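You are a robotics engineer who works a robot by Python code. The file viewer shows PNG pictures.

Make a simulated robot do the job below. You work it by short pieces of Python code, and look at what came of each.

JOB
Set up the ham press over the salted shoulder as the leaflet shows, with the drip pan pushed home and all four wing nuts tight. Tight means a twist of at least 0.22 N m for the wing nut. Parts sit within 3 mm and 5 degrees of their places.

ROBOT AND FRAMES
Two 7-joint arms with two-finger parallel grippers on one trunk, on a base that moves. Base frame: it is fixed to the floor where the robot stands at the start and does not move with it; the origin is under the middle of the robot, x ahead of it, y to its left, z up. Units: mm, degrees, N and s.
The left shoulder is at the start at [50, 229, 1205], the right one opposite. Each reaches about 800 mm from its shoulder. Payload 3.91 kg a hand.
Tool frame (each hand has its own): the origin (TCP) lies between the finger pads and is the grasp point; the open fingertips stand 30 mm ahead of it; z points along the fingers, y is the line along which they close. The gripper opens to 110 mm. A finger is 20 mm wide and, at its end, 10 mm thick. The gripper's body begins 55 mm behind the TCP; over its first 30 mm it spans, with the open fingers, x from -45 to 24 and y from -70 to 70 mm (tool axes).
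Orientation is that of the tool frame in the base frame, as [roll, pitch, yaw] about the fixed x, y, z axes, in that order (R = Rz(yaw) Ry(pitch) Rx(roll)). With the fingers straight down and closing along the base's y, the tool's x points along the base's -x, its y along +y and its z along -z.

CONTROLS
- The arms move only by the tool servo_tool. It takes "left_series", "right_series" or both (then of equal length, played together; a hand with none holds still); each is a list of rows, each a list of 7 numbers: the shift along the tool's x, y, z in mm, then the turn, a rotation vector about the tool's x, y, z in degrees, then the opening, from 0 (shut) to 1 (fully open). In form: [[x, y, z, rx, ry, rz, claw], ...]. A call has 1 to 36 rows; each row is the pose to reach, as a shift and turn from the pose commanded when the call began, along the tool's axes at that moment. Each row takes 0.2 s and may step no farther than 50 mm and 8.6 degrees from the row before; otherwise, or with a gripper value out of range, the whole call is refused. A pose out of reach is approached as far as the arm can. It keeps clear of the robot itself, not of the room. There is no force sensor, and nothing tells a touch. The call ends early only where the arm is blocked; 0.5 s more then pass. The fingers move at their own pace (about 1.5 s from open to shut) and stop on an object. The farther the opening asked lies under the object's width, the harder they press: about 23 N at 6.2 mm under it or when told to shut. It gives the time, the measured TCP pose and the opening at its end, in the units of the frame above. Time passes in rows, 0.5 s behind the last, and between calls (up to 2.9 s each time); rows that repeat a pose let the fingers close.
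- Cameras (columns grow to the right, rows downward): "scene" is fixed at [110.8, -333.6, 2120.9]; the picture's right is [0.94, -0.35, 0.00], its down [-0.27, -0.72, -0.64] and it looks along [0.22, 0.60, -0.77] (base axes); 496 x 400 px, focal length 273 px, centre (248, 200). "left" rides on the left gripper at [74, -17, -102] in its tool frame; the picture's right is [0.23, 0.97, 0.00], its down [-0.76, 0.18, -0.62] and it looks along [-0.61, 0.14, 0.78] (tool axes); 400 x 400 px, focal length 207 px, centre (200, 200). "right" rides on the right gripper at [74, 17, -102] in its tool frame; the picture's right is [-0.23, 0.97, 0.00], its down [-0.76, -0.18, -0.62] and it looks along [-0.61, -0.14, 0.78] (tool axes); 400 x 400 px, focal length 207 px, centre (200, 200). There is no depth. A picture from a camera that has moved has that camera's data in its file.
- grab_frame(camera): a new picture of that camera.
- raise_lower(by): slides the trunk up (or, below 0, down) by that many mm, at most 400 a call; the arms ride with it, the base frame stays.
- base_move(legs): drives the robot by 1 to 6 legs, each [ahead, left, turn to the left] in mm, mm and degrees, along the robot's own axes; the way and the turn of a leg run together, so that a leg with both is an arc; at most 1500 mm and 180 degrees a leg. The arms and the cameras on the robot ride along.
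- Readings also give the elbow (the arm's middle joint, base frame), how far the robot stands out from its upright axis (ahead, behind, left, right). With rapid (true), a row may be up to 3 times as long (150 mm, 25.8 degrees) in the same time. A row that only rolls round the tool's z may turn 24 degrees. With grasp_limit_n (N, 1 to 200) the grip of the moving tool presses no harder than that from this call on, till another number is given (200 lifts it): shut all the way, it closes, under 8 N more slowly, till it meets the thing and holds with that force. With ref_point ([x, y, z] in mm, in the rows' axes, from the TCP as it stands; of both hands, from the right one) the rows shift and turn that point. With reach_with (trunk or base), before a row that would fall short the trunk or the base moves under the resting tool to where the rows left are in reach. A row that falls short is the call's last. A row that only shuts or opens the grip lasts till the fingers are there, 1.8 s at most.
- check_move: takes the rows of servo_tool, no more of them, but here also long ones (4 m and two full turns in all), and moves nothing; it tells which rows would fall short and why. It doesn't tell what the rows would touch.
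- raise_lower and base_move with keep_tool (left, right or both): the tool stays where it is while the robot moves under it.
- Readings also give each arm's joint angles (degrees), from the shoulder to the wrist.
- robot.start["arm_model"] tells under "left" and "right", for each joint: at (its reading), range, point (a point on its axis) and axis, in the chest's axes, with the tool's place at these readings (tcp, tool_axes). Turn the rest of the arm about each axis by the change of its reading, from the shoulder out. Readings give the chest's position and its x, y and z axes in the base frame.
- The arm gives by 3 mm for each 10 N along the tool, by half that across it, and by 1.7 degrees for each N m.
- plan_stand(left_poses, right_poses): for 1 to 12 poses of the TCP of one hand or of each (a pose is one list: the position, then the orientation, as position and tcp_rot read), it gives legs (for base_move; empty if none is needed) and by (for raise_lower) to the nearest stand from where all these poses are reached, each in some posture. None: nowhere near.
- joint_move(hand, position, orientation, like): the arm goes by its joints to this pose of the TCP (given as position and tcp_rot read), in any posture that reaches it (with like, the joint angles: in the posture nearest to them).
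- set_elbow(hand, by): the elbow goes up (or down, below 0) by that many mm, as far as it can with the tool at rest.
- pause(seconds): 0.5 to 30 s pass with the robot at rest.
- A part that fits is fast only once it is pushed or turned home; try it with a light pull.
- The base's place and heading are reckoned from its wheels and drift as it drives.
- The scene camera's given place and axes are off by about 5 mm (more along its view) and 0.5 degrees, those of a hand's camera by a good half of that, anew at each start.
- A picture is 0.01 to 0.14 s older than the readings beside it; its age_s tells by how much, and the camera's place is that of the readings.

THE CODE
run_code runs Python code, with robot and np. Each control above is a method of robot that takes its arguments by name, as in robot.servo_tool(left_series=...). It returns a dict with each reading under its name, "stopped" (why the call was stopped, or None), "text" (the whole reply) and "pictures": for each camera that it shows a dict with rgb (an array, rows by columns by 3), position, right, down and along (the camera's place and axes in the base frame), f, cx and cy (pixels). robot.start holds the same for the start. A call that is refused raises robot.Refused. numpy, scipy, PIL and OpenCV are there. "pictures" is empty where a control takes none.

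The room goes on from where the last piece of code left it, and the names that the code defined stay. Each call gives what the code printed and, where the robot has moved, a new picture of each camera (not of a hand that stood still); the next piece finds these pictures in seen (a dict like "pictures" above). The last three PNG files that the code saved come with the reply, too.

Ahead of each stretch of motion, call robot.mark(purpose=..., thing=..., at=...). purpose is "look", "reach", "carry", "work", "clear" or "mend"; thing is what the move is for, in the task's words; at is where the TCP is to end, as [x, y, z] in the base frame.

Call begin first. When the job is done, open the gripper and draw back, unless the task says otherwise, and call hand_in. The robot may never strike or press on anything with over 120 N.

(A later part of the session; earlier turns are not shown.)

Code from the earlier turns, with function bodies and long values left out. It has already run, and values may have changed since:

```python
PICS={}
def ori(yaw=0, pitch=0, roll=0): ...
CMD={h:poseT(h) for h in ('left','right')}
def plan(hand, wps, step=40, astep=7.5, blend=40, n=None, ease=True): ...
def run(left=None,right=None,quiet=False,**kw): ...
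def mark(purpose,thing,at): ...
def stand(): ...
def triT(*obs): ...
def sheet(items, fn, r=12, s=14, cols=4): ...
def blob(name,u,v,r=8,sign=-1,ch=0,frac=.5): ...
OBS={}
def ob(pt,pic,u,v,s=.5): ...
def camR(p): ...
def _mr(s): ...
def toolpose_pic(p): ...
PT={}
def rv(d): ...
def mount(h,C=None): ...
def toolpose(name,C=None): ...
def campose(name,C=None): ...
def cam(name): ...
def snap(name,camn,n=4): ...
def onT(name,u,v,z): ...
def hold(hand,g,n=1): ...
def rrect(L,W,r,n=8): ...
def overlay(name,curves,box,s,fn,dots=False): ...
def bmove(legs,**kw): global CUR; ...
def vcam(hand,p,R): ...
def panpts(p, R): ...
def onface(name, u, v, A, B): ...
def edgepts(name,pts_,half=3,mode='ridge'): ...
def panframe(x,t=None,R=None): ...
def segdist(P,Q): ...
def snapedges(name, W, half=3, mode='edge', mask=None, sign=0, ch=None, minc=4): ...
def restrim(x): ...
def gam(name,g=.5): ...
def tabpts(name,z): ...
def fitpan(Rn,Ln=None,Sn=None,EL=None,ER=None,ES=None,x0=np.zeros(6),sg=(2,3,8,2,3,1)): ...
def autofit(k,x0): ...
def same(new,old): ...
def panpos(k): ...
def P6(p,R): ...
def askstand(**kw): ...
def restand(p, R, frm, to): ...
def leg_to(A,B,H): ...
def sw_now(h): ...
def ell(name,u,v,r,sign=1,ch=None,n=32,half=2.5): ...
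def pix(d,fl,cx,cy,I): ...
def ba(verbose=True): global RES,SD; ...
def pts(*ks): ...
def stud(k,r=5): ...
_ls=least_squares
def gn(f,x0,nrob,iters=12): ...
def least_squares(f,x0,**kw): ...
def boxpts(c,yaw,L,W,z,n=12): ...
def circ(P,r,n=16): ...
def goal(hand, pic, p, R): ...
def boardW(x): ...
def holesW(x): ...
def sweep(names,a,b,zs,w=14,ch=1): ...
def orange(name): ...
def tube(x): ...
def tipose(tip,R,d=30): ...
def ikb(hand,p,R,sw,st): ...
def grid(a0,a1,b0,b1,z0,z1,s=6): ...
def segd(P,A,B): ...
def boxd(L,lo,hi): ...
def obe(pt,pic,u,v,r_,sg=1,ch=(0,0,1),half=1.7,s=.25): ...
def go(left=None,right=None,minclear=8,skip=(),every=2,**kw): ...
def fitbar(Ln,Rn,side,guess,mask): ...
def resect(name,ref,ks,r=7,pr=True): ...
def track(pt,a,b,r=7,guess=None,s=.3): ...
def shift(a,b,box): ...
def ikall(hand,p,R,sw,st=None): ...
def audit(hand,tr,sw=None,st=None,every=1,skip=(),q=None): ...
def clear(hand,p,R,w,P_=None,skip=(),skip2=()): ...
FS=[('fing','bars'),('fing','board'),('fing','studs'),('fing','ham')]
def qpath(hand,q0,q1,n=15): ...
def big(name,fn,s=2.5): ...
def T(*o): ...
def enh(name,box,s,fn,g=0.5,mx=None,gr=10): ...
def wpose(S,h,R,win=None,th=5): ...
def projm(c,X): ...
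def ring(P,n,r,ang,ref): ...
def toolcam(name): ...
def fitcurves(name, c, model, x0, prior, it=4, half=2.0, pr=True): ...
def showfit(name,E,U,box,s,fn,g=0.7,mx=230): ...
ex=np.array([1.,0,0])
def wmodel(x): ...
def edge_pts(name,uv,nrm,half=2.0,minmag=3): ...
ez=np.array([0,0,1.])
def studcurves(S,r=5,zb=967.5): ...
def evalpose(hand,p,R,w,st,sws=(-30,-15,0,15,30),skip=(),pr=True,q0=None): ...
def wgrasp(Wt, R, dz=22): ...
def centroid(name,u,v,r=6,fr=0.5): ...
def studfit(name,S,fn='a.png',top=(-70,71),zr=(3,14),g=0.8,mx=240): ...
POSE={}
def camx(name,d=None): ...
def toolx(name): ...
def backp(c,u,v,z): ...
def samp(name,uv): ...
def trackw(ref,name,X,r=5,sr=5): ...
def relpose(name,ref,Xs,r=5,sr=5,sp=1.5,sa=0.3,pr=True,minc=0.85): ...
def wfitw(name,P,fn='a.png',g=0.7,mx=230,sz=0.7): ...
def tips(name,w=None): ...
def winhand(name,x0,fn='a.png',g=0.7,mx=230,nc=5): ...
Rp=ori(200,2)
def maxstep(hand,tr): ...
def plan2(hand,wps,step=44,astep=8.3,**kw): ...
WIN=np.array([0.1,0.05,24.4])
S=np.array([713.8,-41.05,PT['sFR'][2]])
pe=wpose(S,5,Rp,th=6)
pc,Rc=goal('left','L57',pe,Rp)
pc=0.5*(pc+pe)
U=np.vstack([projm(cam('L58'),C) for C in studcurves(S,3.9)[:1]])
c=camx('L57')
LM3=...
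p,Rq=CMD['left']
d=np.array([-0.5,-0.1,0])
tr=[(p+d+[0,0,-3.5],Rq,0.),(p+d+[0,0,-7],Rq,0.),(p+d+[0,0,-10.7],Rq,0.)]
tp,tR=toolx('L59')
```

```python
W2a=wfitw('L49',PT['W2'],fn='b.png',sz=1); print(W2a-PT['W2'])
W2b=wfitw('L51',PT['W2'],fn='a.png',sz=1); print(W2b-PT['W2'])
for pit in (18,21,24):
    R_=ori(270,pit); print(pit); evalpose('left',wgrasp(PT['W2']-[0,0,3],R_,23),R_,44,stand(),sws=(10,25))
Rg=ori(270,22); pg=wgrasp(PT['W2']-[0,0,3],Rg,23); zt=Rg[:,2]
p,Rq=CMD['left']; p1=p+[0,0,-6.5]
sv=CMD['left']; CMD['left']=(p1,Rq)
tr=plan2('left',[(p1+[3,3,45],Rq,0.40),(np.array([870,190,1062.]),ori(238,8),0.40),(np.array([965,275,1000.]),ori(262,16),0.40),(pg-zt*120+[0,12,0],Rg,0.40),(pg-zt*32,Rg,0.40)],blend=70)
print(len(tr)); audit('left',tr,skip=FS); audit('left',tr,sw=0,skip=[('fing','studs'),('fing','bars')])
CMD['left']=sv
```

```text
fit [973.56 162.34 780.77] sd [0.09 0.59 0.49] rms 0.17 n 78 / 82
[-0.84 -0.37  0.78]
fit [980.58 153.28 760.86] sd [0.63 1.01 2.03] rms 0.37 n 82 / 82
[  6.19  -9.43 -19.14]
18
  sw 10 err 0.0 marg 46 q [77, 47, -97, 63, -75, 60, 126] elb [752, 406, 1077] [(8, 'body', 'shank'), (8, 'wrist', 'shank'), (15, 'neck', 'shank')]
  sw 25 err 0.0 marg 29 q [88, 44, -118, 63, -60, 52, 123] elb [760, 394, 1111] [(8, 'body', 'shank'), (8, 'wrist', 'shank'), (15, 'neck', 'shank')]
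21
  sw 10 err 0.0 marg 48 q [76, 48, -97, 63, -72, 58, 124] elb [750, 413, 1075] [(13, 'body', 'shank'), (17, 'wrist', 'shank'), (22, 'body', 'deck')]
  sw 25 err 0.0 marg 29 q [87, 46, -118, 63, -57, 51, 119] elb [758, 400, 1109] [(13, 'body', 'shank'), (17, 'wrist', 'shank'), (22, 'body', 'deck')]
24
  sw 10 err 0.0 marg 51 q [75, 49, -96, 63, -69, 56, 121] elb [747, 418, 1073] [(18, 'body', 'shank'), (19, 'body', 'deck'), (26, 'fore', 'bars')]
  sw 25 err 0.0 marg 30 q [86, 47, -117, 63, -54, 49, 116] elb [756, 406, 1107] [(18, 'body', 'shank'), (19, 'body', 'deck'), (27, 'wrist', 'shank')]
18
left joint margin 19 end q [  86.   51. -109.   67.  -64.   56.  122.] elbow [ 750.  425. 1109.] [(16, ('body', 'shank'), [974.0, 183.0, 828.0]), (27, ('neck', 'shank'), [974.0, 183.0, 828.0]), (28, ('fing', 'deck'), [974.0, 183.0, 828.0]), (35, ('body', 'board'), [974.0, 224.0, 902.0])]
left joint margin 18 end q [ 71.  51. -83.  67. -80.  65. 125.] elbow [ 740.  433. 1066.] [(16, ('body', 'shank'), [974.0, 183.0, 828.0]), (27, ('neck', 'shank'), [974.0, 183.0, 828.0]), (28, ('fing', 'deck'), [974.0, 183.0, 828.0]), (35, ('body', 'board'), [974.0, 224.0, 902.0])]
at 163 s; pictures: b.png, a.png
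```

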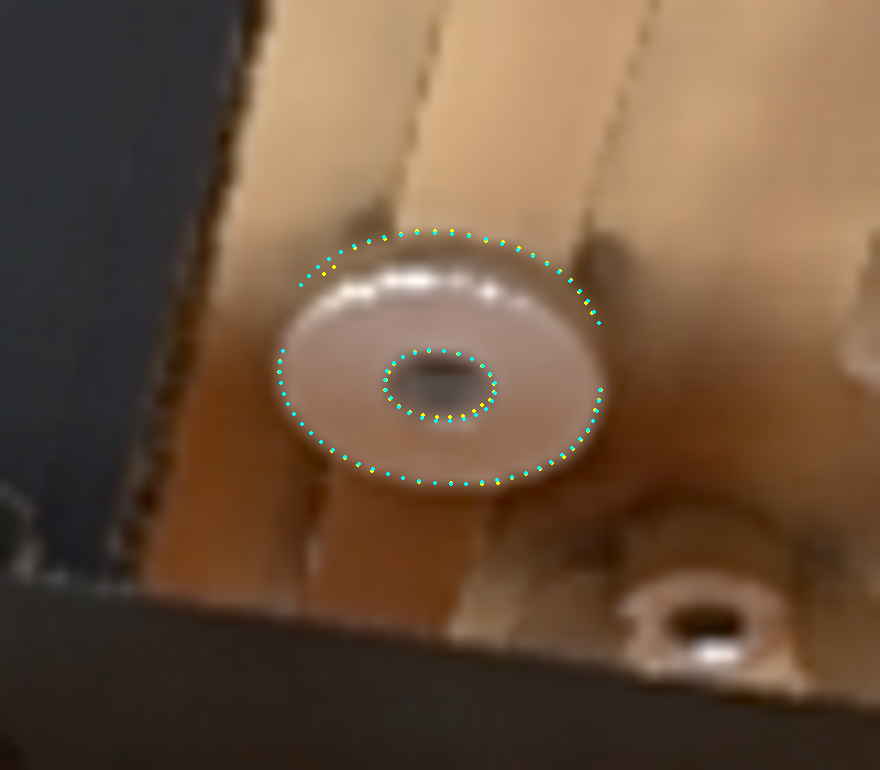

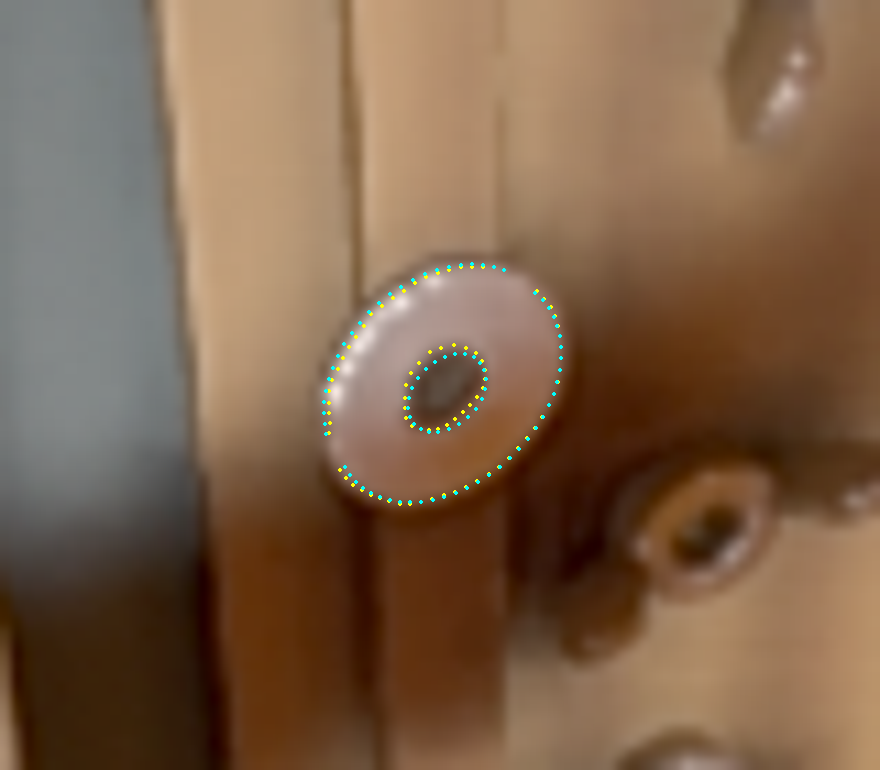

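```python
PT['W2']=np.array([973.8,162.5,780.4])
Rg=ori(265,24); zt=Rg[:,2]; pg=wgrasp(PT['W2']-[0.5,0,3],Rg,23)-Rg[:,0]*1.0
evalpose('left',pg,Rg,41,stand(),sws=(10,25))
p,Rq=CMD['left']; p1=p+[0,0,-6.5]
mark('carry','washer',p1)
r=run(left=[(p+[0,0,-3.5],Rq,0.),(p1,Rq,0.),(p1,Rq,0.37)],quiet=True)
tr=plan2('left',[(p1+[3,3,45],Rq,0.37),(np.array([870,190,1062.]),ori(238,8),0.37),(np.array([965,278,1000.]),ori(260,18),0.37),(pg-zt*120+[0,14,0],Rg,0.37),(pg-zt*30,Rg,0.37)],blend=70)
mark('reach','washer',pg)
r=go(left=tr,skip=FS)
snap('L60','left',n=6)
W=wfitw('L60',PT['W2']); print(W-PT['W2'])
```

```text
sw 10 err 0.0 marg 51 q [76, 48, -96, 61, -67, 59, 114] elb [749, 412, 1072] [(20, 'body', 'deck'), (22, 'body', 'shank'), (24, 'wrist', 'shank')]
  sw 25 err 0.0 marg 30 q [86, 45, -117, 61, -52, 52, 110] elb [758, 400, 1105] [(20, 'body', 'deck'), (22, 'body', 'shank'), (24, 'wrist', 'shank')]
left joint margin 19 end q [  85.   50. -108.   64.  -60.   57.  113.] elbow [ 751.  421. 1105.] [(21, ('body', 'shank'), [977.0, 207.0, 865.0]), (30, ('fing', 'deck'), [975.0, 183.0, 826.0]), (31, ('neck', 'shank'), [975.0, 183.0, 826.0]), (36, ('body', 'board'), [977.0, 207.0, 865.0])]
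t 168.3 stopped None base [317.47 127.53] -25.7 chest z 1130.4 out [622.0, 295.0, 518.0, 591.0]
left [975.31 181.81 825.9 ] [180.   23.9  84.8] w 40.6 elb [ 749.52  422.08 1104.8 ] q [83.9, 49.7, -106.0, 63.7, -60.9, 58.1, 113.5]
right [ 505.33 -376.34 1054.7 ] [ 179.7    6.3 -144.4] w 48.8 elb [ 200.55 -402.73 1158.7 ] q [113.3, 78.8, -94.8, 110.1, -76.0, 99.9, 152.1]
left err [ 0.21 -1.25 -0.32] [0.1, -0.01, -0.2]
fit [974.52 162.34 780.85] sd [0.05 0.32 0.27] rms 0.14 n 82 / 82
[ 0.72 -0.16  0.45]
at 168 s; pictures: scene, left, a.png
```

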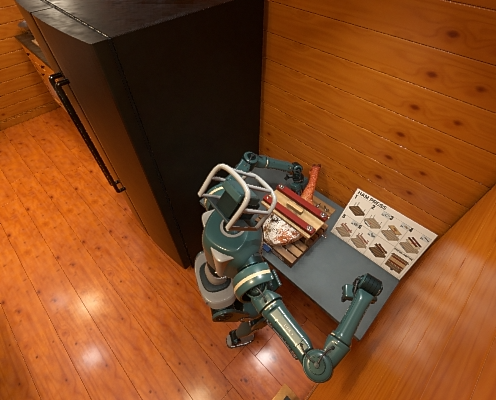

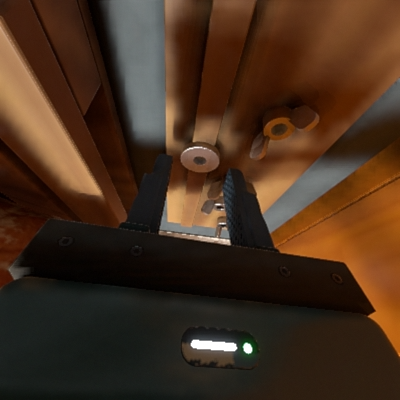

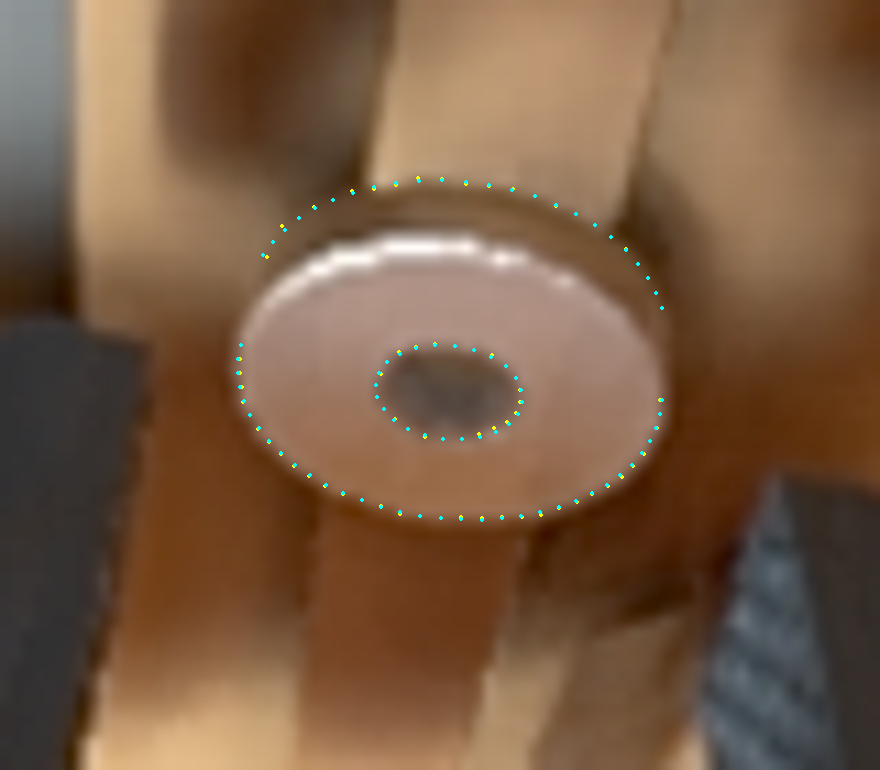

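```python
pg=wgrasp(W-[0.5,0,3],Rg,23.3)-Rg[:,0]*0.8
pc,Rc=goal('left','L60',pg,Rg); pc=0.5*(pc+pg)
tr=plan('left',[(pc,Rc,0.37)],step=15)+[(pc,Rc,0.37),(pc,Rc,0.)]
mark('reach','washer',pc)
r=run(left=tr,quiet=True)
snap('L61','left',n=6)
tp,tR=toolpose('L61'); print(tp,pg,PICS['L61']['w'],tR.T@(W-tp))
x=winhand('L61',list(tR.T@(W-tp))+[-0.445,0],nc=4)
enh('L60',(240,85,335,175),10,'b.png',0.6,160)
```

```text
[976.05 169.22 799.03] [974.78 171.06 799.47] 30.8 [ 1.12 -0.91 19.44]
fit [ 0.77  0.25 20.03 -0.43 -0.   16.01  5.4   5.94] sd [0.63 0.16 1.02 0.01 0.01 0.05 0.06 0.11] rms 0.14 n 86 / 87
at 170 s; pictures: scene, left, a.png, b.png
```

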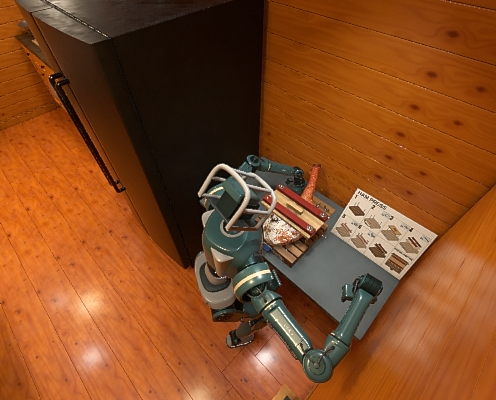

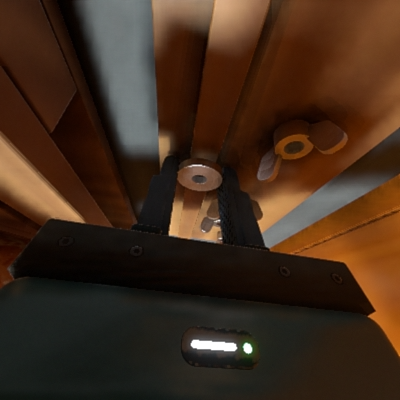

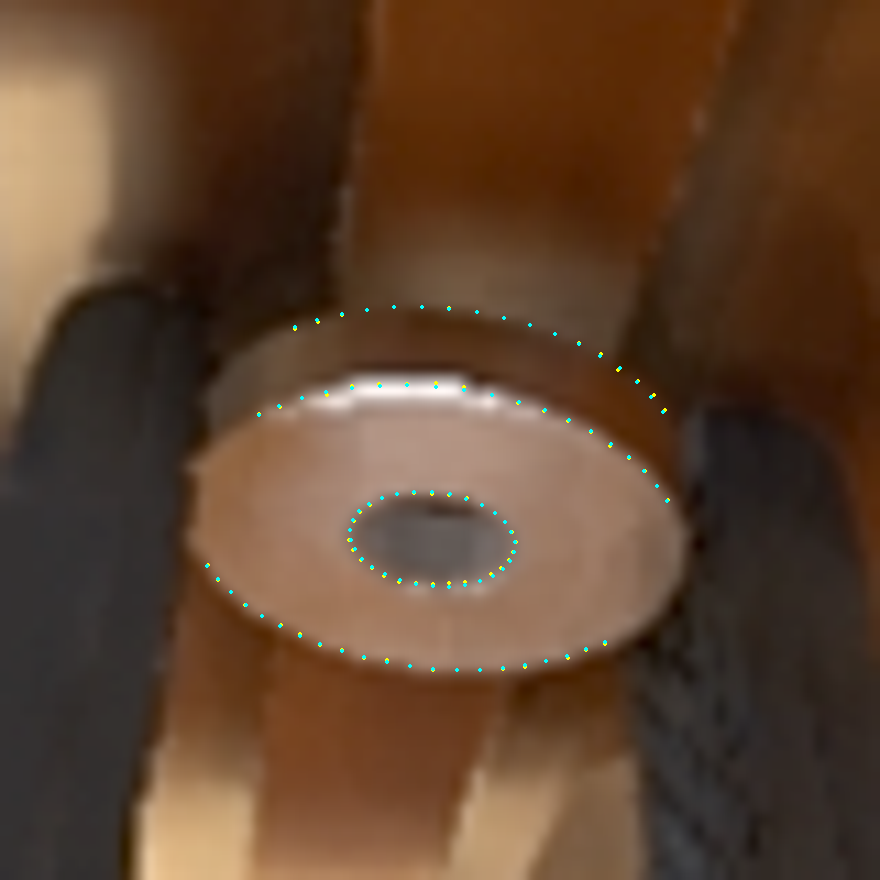

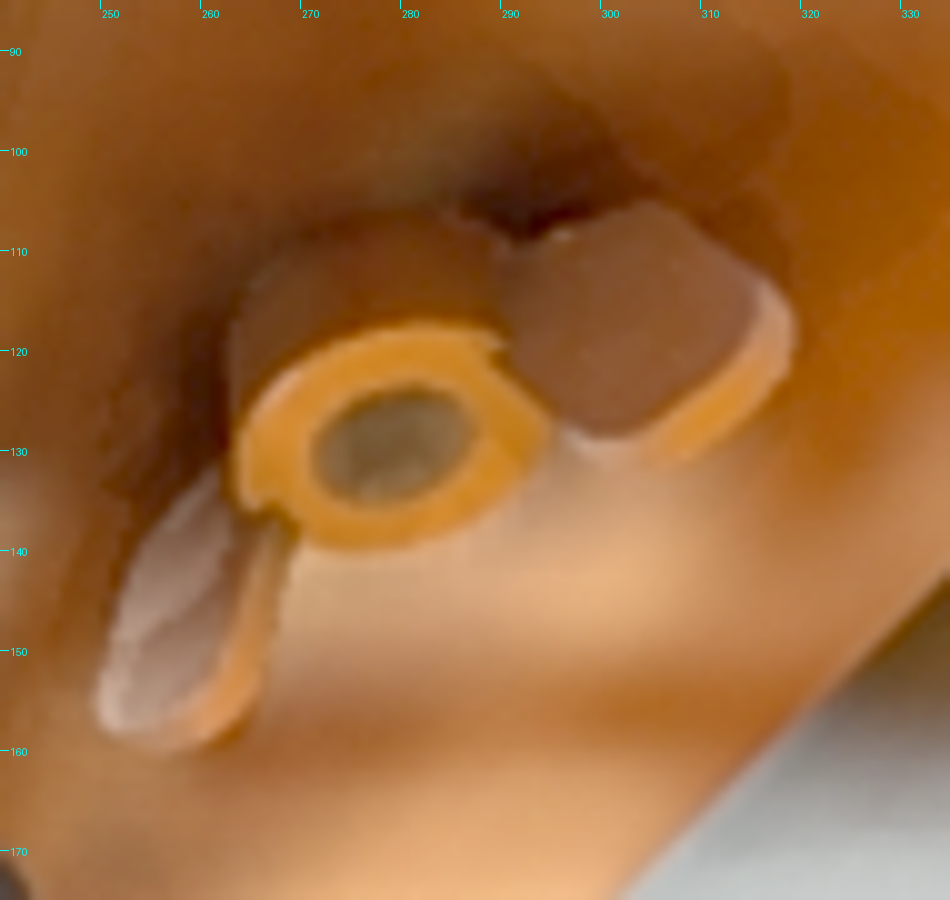

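```python
WIN=np.array([0.9,0.15,19.8])
Rp=ori(203,24); S=PT['sFL'].copy()
pe=wpose(S,16,Rp,th=6)
p0,R0_=CMD['left']; zt=R0_[:,2]
tr=plan2('left',[(p0-zt*100+[0,10,0],R0_,0.),(np.array([950,285,1020.]),ori(250,24),0.),(np.array([840,265,1062.]),ori(225,24),0.),(pe+[22,4,16],Rp,0.),(pe,Rp,0.)],blend=60)
print(len(tr)); audit('left',tr[7:],sw=0)
mark('carry','washer',pe)
r=go(left=tr)
snap('L62','left',n=6)
x=winhand('L62',list(WIN)+[-0.435,0],'b.png',nc=4)
S1=studfit('L62',S,top=(-100,101)); print(S1-S)
```

```text
14
left joint margin 17 end q [ 117.   77. -107.  119.  -56.   95.   93.] elbow [ 664.  544. 1166.] [(10, ('fing', 'studs'), [724.0, 246.0, 1025.0]), (25, ('fing', 'bars'), [724.0, 246.0, 1025.0]), (51, ('fing', 'board'), [724.0, 246.0, 1025.0]), (60, ('elbow', 'wall'), [724.0, 246.0, 1025.0])]
left joint margin -4 end q [ 154.   68. -151.  119.  -48.   83.   84.] elbow [ 648.  535. 1237.] [(10, ('fing', 'studs'), [724.0, 246.0, 1025.0]), (21, ('body', 'shank'), [976.0, 195.0, 841.0]), (25, ('fing', 'bars'), [724.0, 246.0, 1025.0]), (37, ('body', 'board'), [976.0, 195.0, 841.0])]
t 173.3 stopped None base [317.47 127.53] -25.7 chest z 1129.2 out [445.0, 295.0, 590.0, 590.0]
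left [ 725.25  245.11 1026.6 ] [179.7  24.2  22.9] w 30.8 elb [ 665.56  542.66 1155.7 ] q [109.2, 77.1, -97.6, 118.9, -56.5, 96.5, 93.7]
right [ 505.46 -376.29 1054.7 ] [ 179.7    6.3 -144.4] w 48.8 elb [ 198.54 -405.44 1161.9 ] q [113.4, 78.7, -94.7, 110.1, -75.9, 100.1, 152.1]
left err [ 0.83 -0.73  2.  ] [-0.33, 0.08, 0.02]
fit [ 0.56  0.35 20.45 -0.43  0.   16.01  5.45  5.92] sd [0.65 0.16 1.05 0.01 0.01 0.05 0.06 0.14] rms 0.26 n 84 / 87
fit [717.22 242.49   4.14] sd [0.16 0.1  0.1 ] rms 0.29 n 38 / 39
[-0.6 -0.4  0. ]
at 173 s; pictures: scene, left, b.png, a.png
```

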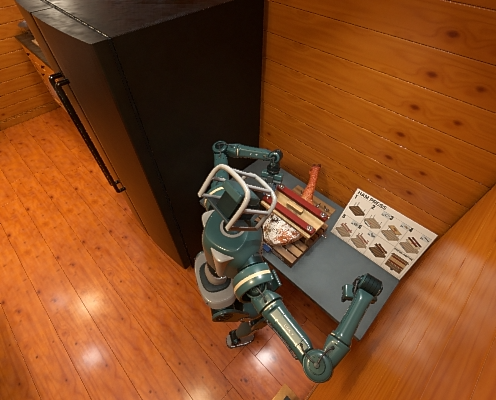

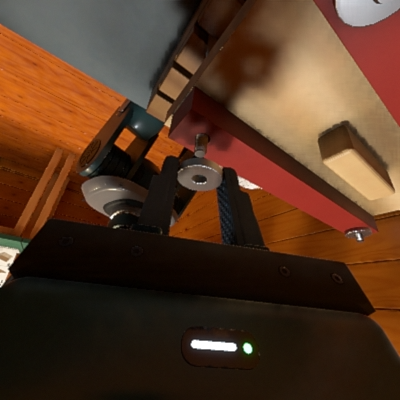

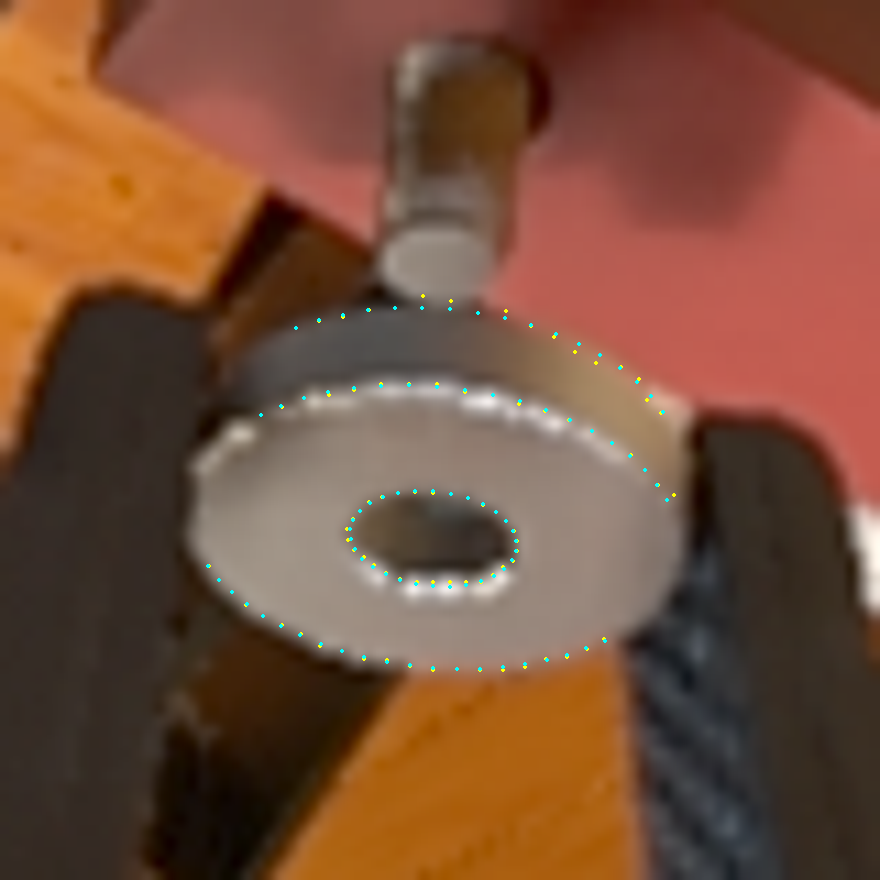

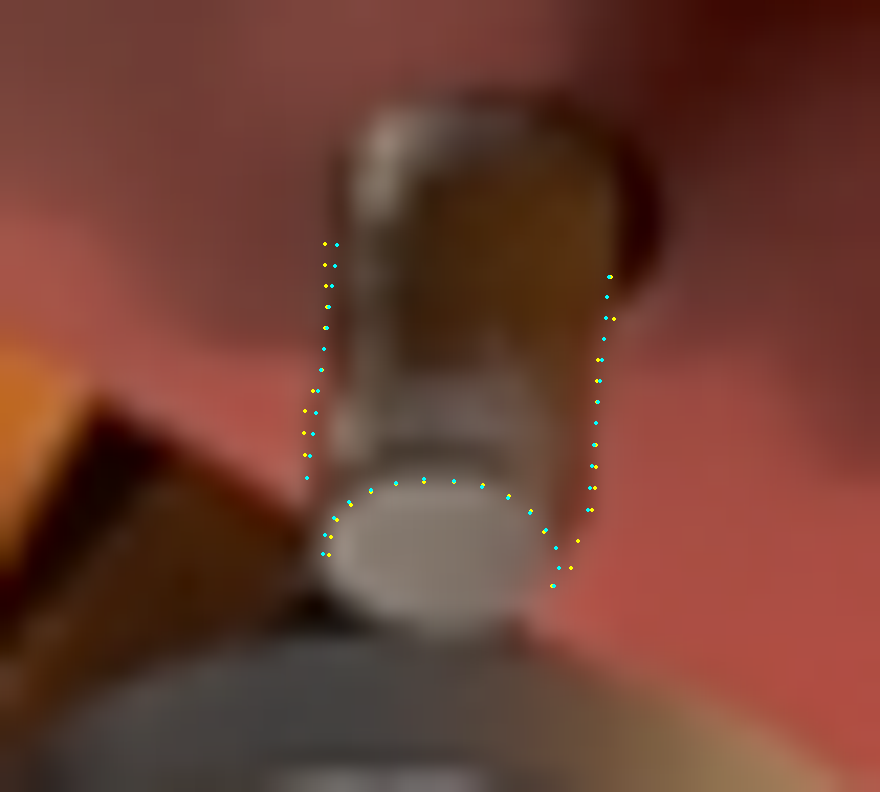

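```python
def absfit(name,curves,sp=1.0,sa=0.15,half=2.0,it=4):
    d=np.zeros(6)
    for k in range(it):
        c=camx(name,d); uv=[projm(c,C) for C in curves]; nr=[]
        for u in uv:
            t=np.gradient(u,axis=0); t/=np.linalg.norm(t,axis=1)[:,None]; nr.append(np.stack([t[:,1],-t[:,0]],1))
        U=np.vstack(uv);N=np.vstack(nr); X=np.vstack(curves)
        ok=(U.min(1)>3)&(U.max(1)<397); U,N,X=U[ok],N[ok],X[ok]
        E,w=edge_pts(name,U,N,half=half if k<2 else 1.3)
        f=lambda d:np.r_[((projm(camx(name,d),X)-E)*N).sum(1)*w/1.2,d[:3]/sp,d[3:]/sa]
        s=_ls(f,d,loss='soft_l1'); d=s.x
    print(name,'abs corr',d.round(2),'sd',np.sqrt(np.diag(np.linalg.inv(s.jac.T@s.jac))).round(2))
    return d,E[w>0],projm(camx(name,d),X)
def scurves(name,S,top=(0,360),zr=(3,13),rt=4.0):
    c=cam(name); ref=np.array(c['position'])-S; ref[2]=0; ref/=np.linalg.norm(ref); side=np.cross(ez,ref); zs=np.arange(zr[0],zr[1]+.1,1.5)
    return [S+side*5-np.outer(zs,ez),S-side*5-np.outer(zs,ez),ring(S,ez,rt,np.arange(top[0],top[1],20.),ref)]
line=lambda A,B,n=12:np.linspace(np.array(A,float),np.array(B,float),n)
rb=lambda b:816.4+(b-265)*0.0142
cv_=scurves('L62',PT['sFL'],top=(-100,101))+scurves('L62',PT['sFR'],zr=(3,8))+[line([rb(262),262,967.5],[rb(120),120,967.5],14),ring(np.r_[PT['sBL'][:2],973.5],ez,16,np.arange(150,300,10.),ex)]
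d,E,U=absfit('L62',cv_)
showfit('L62',E,U,(160,0,400,260),4,'a.png',0.8,250)
POSE['L62']=d
tp,tR=toolx('L62'); print(tp+tR@WIN-[0,0,6]-PT['sFL'])
tp,tR=toolpose('L62'); print(tp+tR@WIN-[0,0,6]-S1)
```

```text
L62 abs corr [ 0.18  0.18  0.1  -0.05 -0.05 -0.01] sd [0.54 0.36 0.55 0.12 0.15 0.1 ]
[ 1.19 -0.82 17.51]
[ 1.6  -0.58 17.41]
at 173 s; pictures: a.png
```

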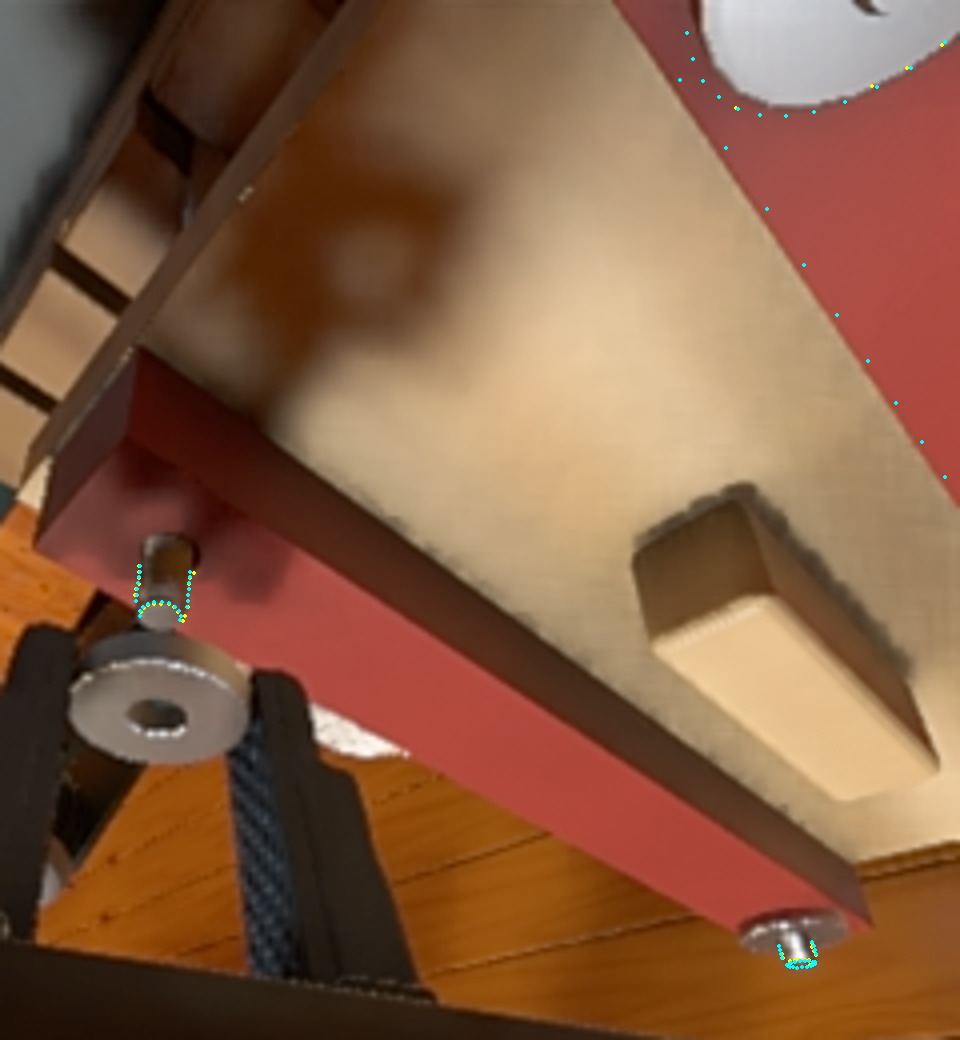

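```python
POSE.pop('L62',None)
c=camx('L62')
Xl=line([rb(262),262,967.5],[rb(120),120,967.5],14); U=projm(c,Xl); t=np.gradient(U,axis=0); t/=np.linalg.norm(t,axis=1)[:,None]; N=np.c_[t[:,1],-t[:,0]]
ok=U.min(1)>4; E,w=edge_pts('L62',U[ok],N[ok],half=6); print(backp(c,E[:,0],E[:,1],967.5).round(1)[w>0])
Xr=ring(np.r_[PT['sBL'][:2],973.5],ez,16,np.arange(100,320,10.),ex); U=projm(c,Xr); t=np.gradient(U,axis=0); t/=np.linalg.norm(t,axis=1)[:,None]; N=np.c_[t[:,1],-t[:,0]]
ok=(U.min(1)>4)&(U.max(1)<395); E,w=edge_pts('L62',U[ok],N[ok],half=6); Q=backp(c,E[:,0],E[:,1],973.5)[w>0]
s=_ls(lambda x:np.hypot(*(Q[:,:2]-x[:2]).T)-16,PT['sBL'][:2],loss='soft_l1',f_scale=.2); print(s.x,s.fun.round(2),PT['sBL'])
s=_ls(lambda x:np.hypot(*(Q[:,:2]-x[:2]).T)-x[2],np.r_[PT['sBL'][:2],16],loss='soft_l1',f_scale=.2); print(s.x)
print('front bar corners',backp(c,[168.3,193,377.7],[137.3,110,230.5],967.5).round(1))
print(c['position'])
for n in ('L51','L48','L47'):
    c=camx(n); Xl=line([rb(262),262,967.5],[rb(120),120,967.5],8); U=projm(c,Xl); t=np.gradient(U,axis=0); t/=np.linalg.norm(t,axis=1)[:,None]; N=np.c_[t[:,1],-t[:,0]]
    E,w=edge_pts(n,U,N,half=3); print(n,backp(c,E[:,0],E[:,1],967.5).round(1)[w>0][:,:2].tolist())
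```

```text
[[814.8 240.5 967.5]
 [814.7 229.5 967.5]
 [814.5 218.5 967.5]
 [814.4 207.5 967.5]
 [814.3 196.5 967.5]
 [814.1 185.4 967.5]
 [814.  174.4 967.5]
 [813.7 163.4 967.5]
 [813.7 152.4 967.5]
 [815.1 142.  967.5]
 [813.4 130.4 967.5]]
[835.24 241.2 ] [ 0.09 -0.06 -0.05 -0.05  0.01  0.01  0.01  0.12 -0.   -0.04 -0.02] [833.89 241.42 984.14]
[835.2  241.17  15.95]
front bar corners [[700.5 264.4 967.5]
 [735.4 262.9 967.5]
 [732.9 -58.7 967.5]]
[ 824.67  306.7  1089.48]
L51 [[816.0, 262.0], [815.7, 241.7], [815.3, 221.3], [814.9, 180.8], [814.8, 160.5], [818.4, 141.6], [812.8, 119.4]]
L48 [[815.0, 261.9], [815.0, 241.6], [814.5, 221.3], [814.2, 160.4], [813.8, 140.1], [813.6, 119.8]]
L47 [[814.9, 262.0], [814.1, 241.6], [813.9, 221.3], [812.4, 200.8], [815.0, 180.8], [813.1, 139.9], [812.7, 119.6]]
at 173 s; pictures: none, as the robot has not moved
```

```python
S=np.array([717.4,242.6,PT['sFL'][2]]); WIN=np.array([0.75,0.25,20.1])
pe=wpose(S,3.5,Rp,th=6)
pc,Rc=goal('left','L62',pe,Rp)
tr=plan('left',[(pc,Rc,0.)],step=8)
mark('carry','washer',pc)
r=run(left=tr,quiet=True)
snap('L63','left',n=6)
c=camx('L62')
LM4=[backp(c,168.3,137.3,967.5)[0],backp(c,193,110,967.5)[0],backp(c,195,87,942)[0],backp(c,323,161,966)[0],backp(c,351,149,966)[0],backp(c,343,124,942)[0],backp(c,359,236,975)[0],backp(c,345,23,973.5)[0],backp(c,146,111,760)[0],backp(c,193,20,818)[0],backp(c,203,135,967.5)[0]]
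relpose('L63','L62',LM4)
tp,tR=toolx('L63'); print(tp, pc, tp+tR@WIN-[0,0,6]-S)
U=np.vstack([projm(camx('L63'),C) for C in studcurves(S,5)[1:]+studcurves(S,4)[:1]])
showfit('L63',np.zeros((0,2)),U,(160,120,250,205),10,'a.png',0.7,200)
```

```text
L63 corr [-0.47 -0.47  0.83  0.03  0.    0.04] sd [0.1  0.21 0.23 0.06 0.08 0.05]
   res [(np.float64(0.98), [-0.7, 0.0]), (np.float64(0.87), [0.7, 0.4]), (np.float64(0.94), [-0.6, 0.1]), (np.float64(1.0), [-0.2, -0.3]), (np.float64(1.0), [-0.4, -0.2]), (np.float64(0.98), [0.4, -0.0]), (np.float64(0.98), [-0.0, 0.1]), (np.float64(1.0), [0.1, -0.1]), (np.float64(0.98), [0.1, -0.2]), (np.float64(0.98), [0.2, 0.2])]
[ 723.37  246.4  1012.09] [ 723.2   246.63 1010.93] [-0.82  0.78  3.25]
at 174 s; pictures: scene, left, a.png
```

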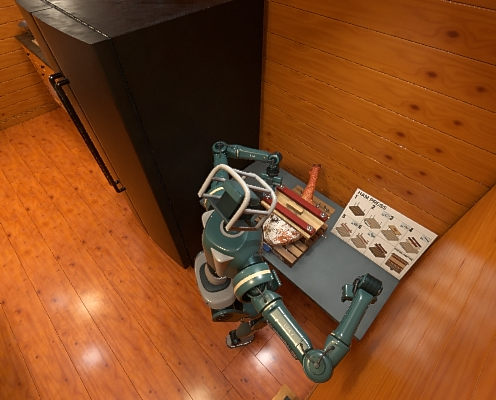

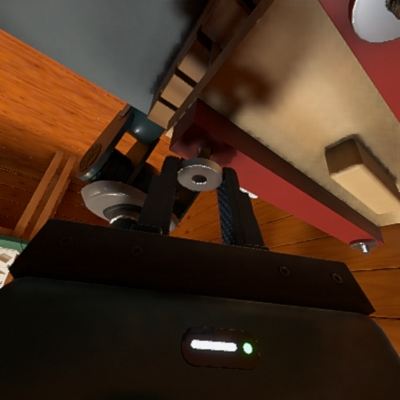

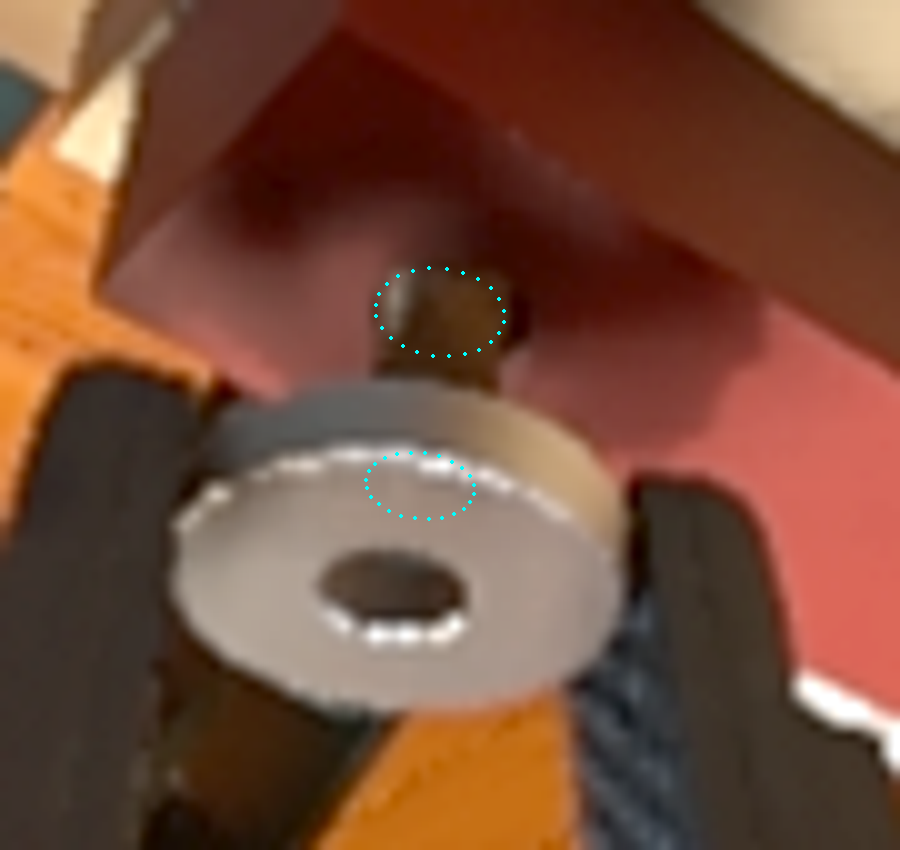

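```python
p,Rq=CMD['left']; d=np.array([1.0,-1.0,0])
tr=[(p+d+[0,0,-1],Rq,0.),(p+d+[0,0,-2.5],Rq,0.),(p+d+[0,0,-5],Rq,0.),(p+d+[0,0,-7.7],Rq,0.)]
mark('carry','washer',tr[-1][0])
r=run(left=tr,quiet=True)
snap('L64','left',n=6)
relpose('L64','L62',LM4,sr=4)
tp,tR=toolx('L64'); print(tp, tp+tR@WIN-[0,0,6]-S)
x=winhand('L64',list(WIN)+[-0.43,0],'b.png',nc=3)
```

```text
L64 corr [-0.41 -0.64  0.24  0.11  0.12  0.05] sd [0.14 0.3  0.26 0.07 0.17 0.06]
   res [(np.float64(0.86), [-0.7, 0.4]), (np.float64(0.99), [-0.1, -0.2]), (np.float64(1.0), [-0.3, -0.2]), (np.float64(0.99), [0.1, 0.2]), (np.float64(0.91), [0.0, -0.1]), (np.float64(1.0), [0.3, -0.1]), (np.float64(0.92), [0.5, -0.5]), (np.float64(0.98), [0.0, 0.9])]
[ 724.27  244.71 1003.65] [ 0.05 -0.89 -5.19]
fit [ 1.02  0.29 19.62 -0.44 -0.   16.    5.5   5.92] sd [0.7  0.19 1.13 0.01 0.01 0.05 0.1  0.13] rms 0.29 n 55 / 57
at 176 s; pictures: scene, left, b.png
```

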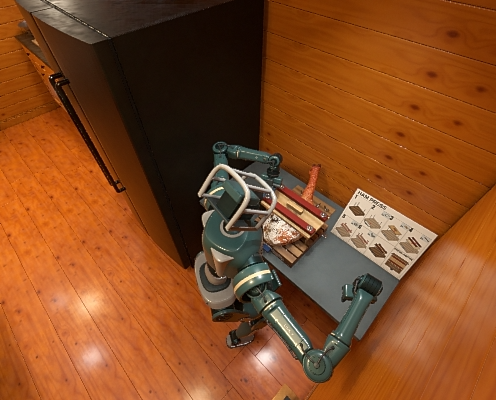

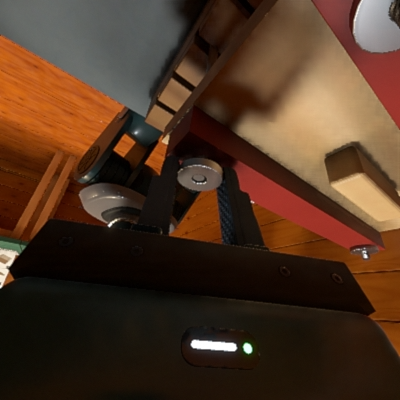

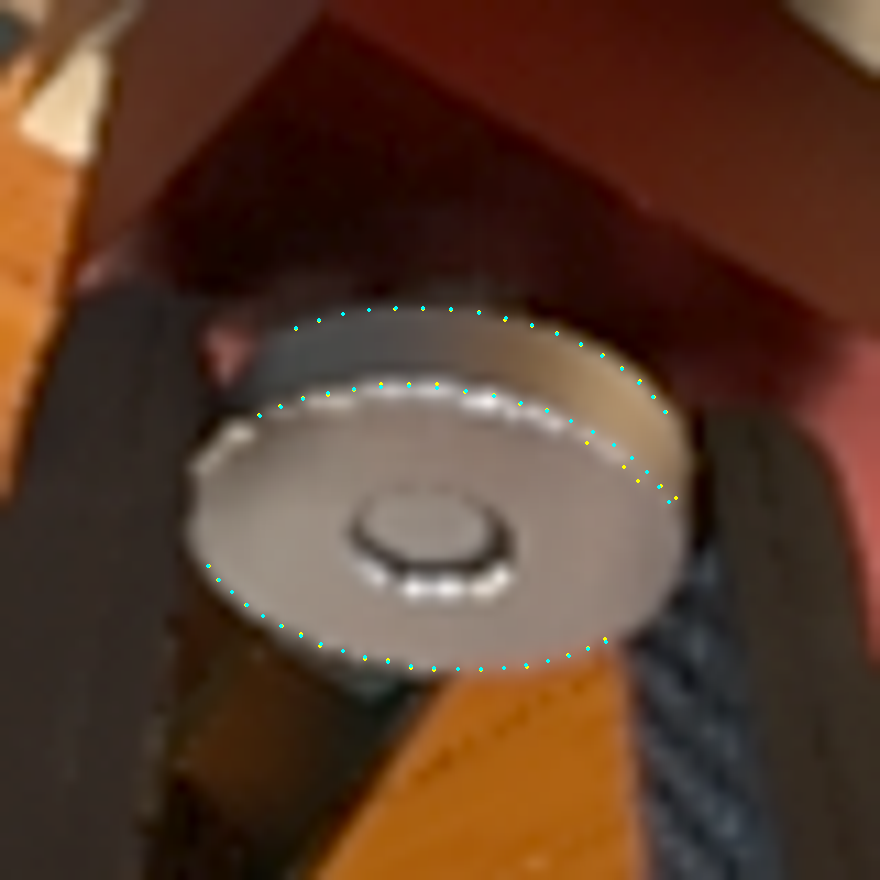

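```python
def hubfit(name,P,fn='a.png',sz=1.0,ro=10,ri=5.2,rng=((-150,-30),(30,150)),wdir=58,g=0.6,mx=200,fix=False):
    c=camx(name); e=np.array([np.cos(np.radians(wdir)),np.sin(np.radians(wdir)),0])
    def m(x): return [ring(x[:3],ez,x[3],np.arange(a,b+1,8.),e) for a,b in rng]+[ring(x[:3],ez,x[4],np.arange(0,360,15.),e)]
    x,E,U=fitcurves(name,c,m,list(P)+[ro,ri],[(2,P[2],sz),(3,ro,.05 if fix else 2),(4,ri,.05 if fix else 2)],half=2.0)
    u,v=projm(c,x[:3])[0].astype(int)
    if fn: showfit(name,E,U,(u-40,v-35,u+45,v+35),11,fn,g,mx)
    return x
for n,(u,v) in dict(L60=(279.3,129),L61=(293.5,147),L54=(188.8,208),L55=(188.5,218.5)).items():
    x=hubfit(n,backp(camx(n),u,v,777.5)[0],fn=n+'.png',sz=.05)
    print(n,projm(camx(n),x[:3]))
    ob('N4',n,*projm(camx(n),x[:3])[0],.3)
print(T(*[(n,*OBS[('N4',n)][:2]) for n in ('L60','L61','L54','L55','L47','L48')]))
```

```text
fit [1023.77  203.08  777.5     9.95    5.38] sd [0.06 0.07 0.05 0.05 0.05] rms 0.2 n 55 / 56
L60 [[279.07 129.76]]
fit [1024.25  202.78  777.5    10.03    5.39] sd [0.05 0.07 0.05 0.04 0.04] rms 0.11 n 55 / 56
L61 [[293.9  147.84]]
fit [1021.68  204.49  777.5     8.      6.72] sd [0.13 0.15 0.05 0.13 0.13] rms 0.45 n 39 / 56
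L54 [[188.16 207.23]]
fit [1020.89  204.42  777.5     7.4     7.35] sd [0.1  0.11 0.05 0.08 0.11] rms 0.35 n 49 / 56
L55 [[189.02 218.57]]
(array([1021.55,  205.74,  779.34]), [1.3, 1.3, 0.4, 2.3, 0.6, 0.5])
at 176 s; pictures: L61.png, L54.png, L55.png
```

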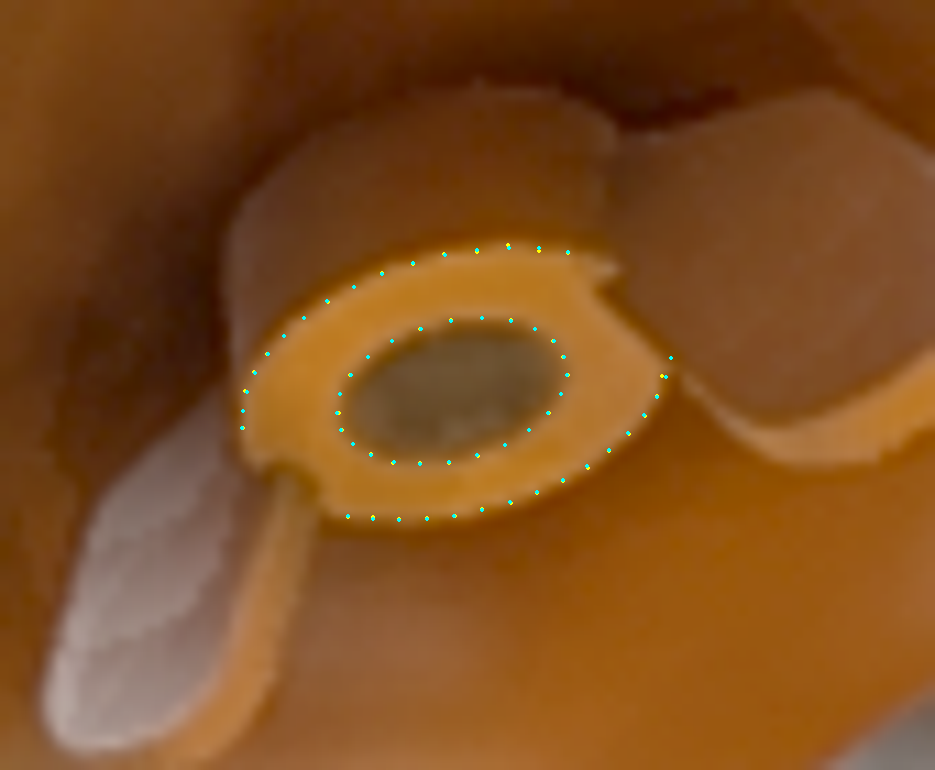

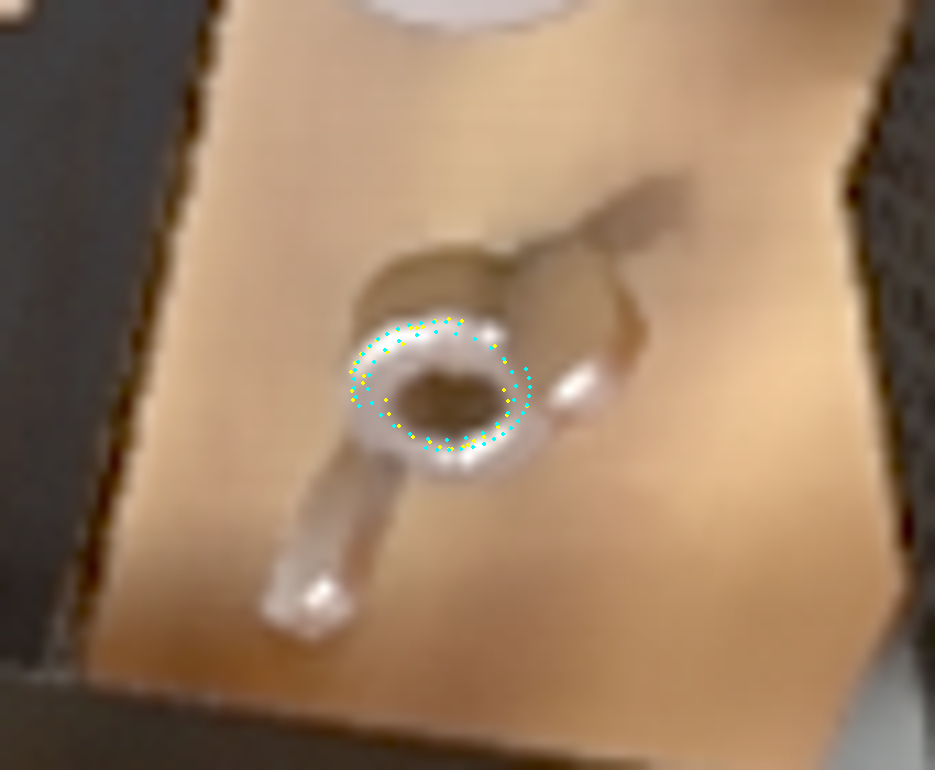

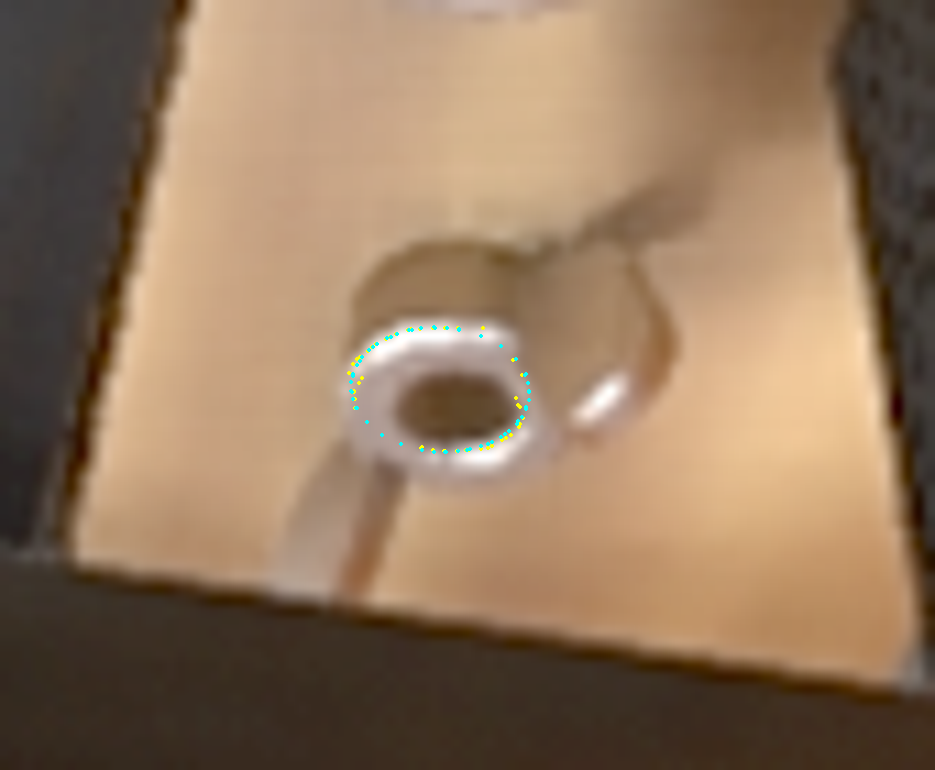

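```python
ob('N4','L54',188.9,208.4,.4); ob('N4','L55',189.3,219.8,.4)
print(T(*[(n,*OBS[('N4',n)][:2]) for n in ('L60','L61','L54','L55','L47','L48')]))
ba(False); print(PT['N4'],PT['N3'],PT['W2'],PT['mBL'])
enh('L61',(250,110,355,190),10,'a.png',0.6,130,5)
```

```text
(array([1021.7 ,  205.64,  779.84]), [0.8, 0.8, 0.8, 1.6, 0.6, 0.6])
cost 66.5 rms 0.48629084200554956 bad [('fBL', 'L20', [1.3, -0.2])]
[1022.62  204.12  777.53] [1011.27  124.3   777.06] [974.99 162.3  780.5 ] [1077.43  278.34  764.99]
at 176 s; pictures: a.png
```

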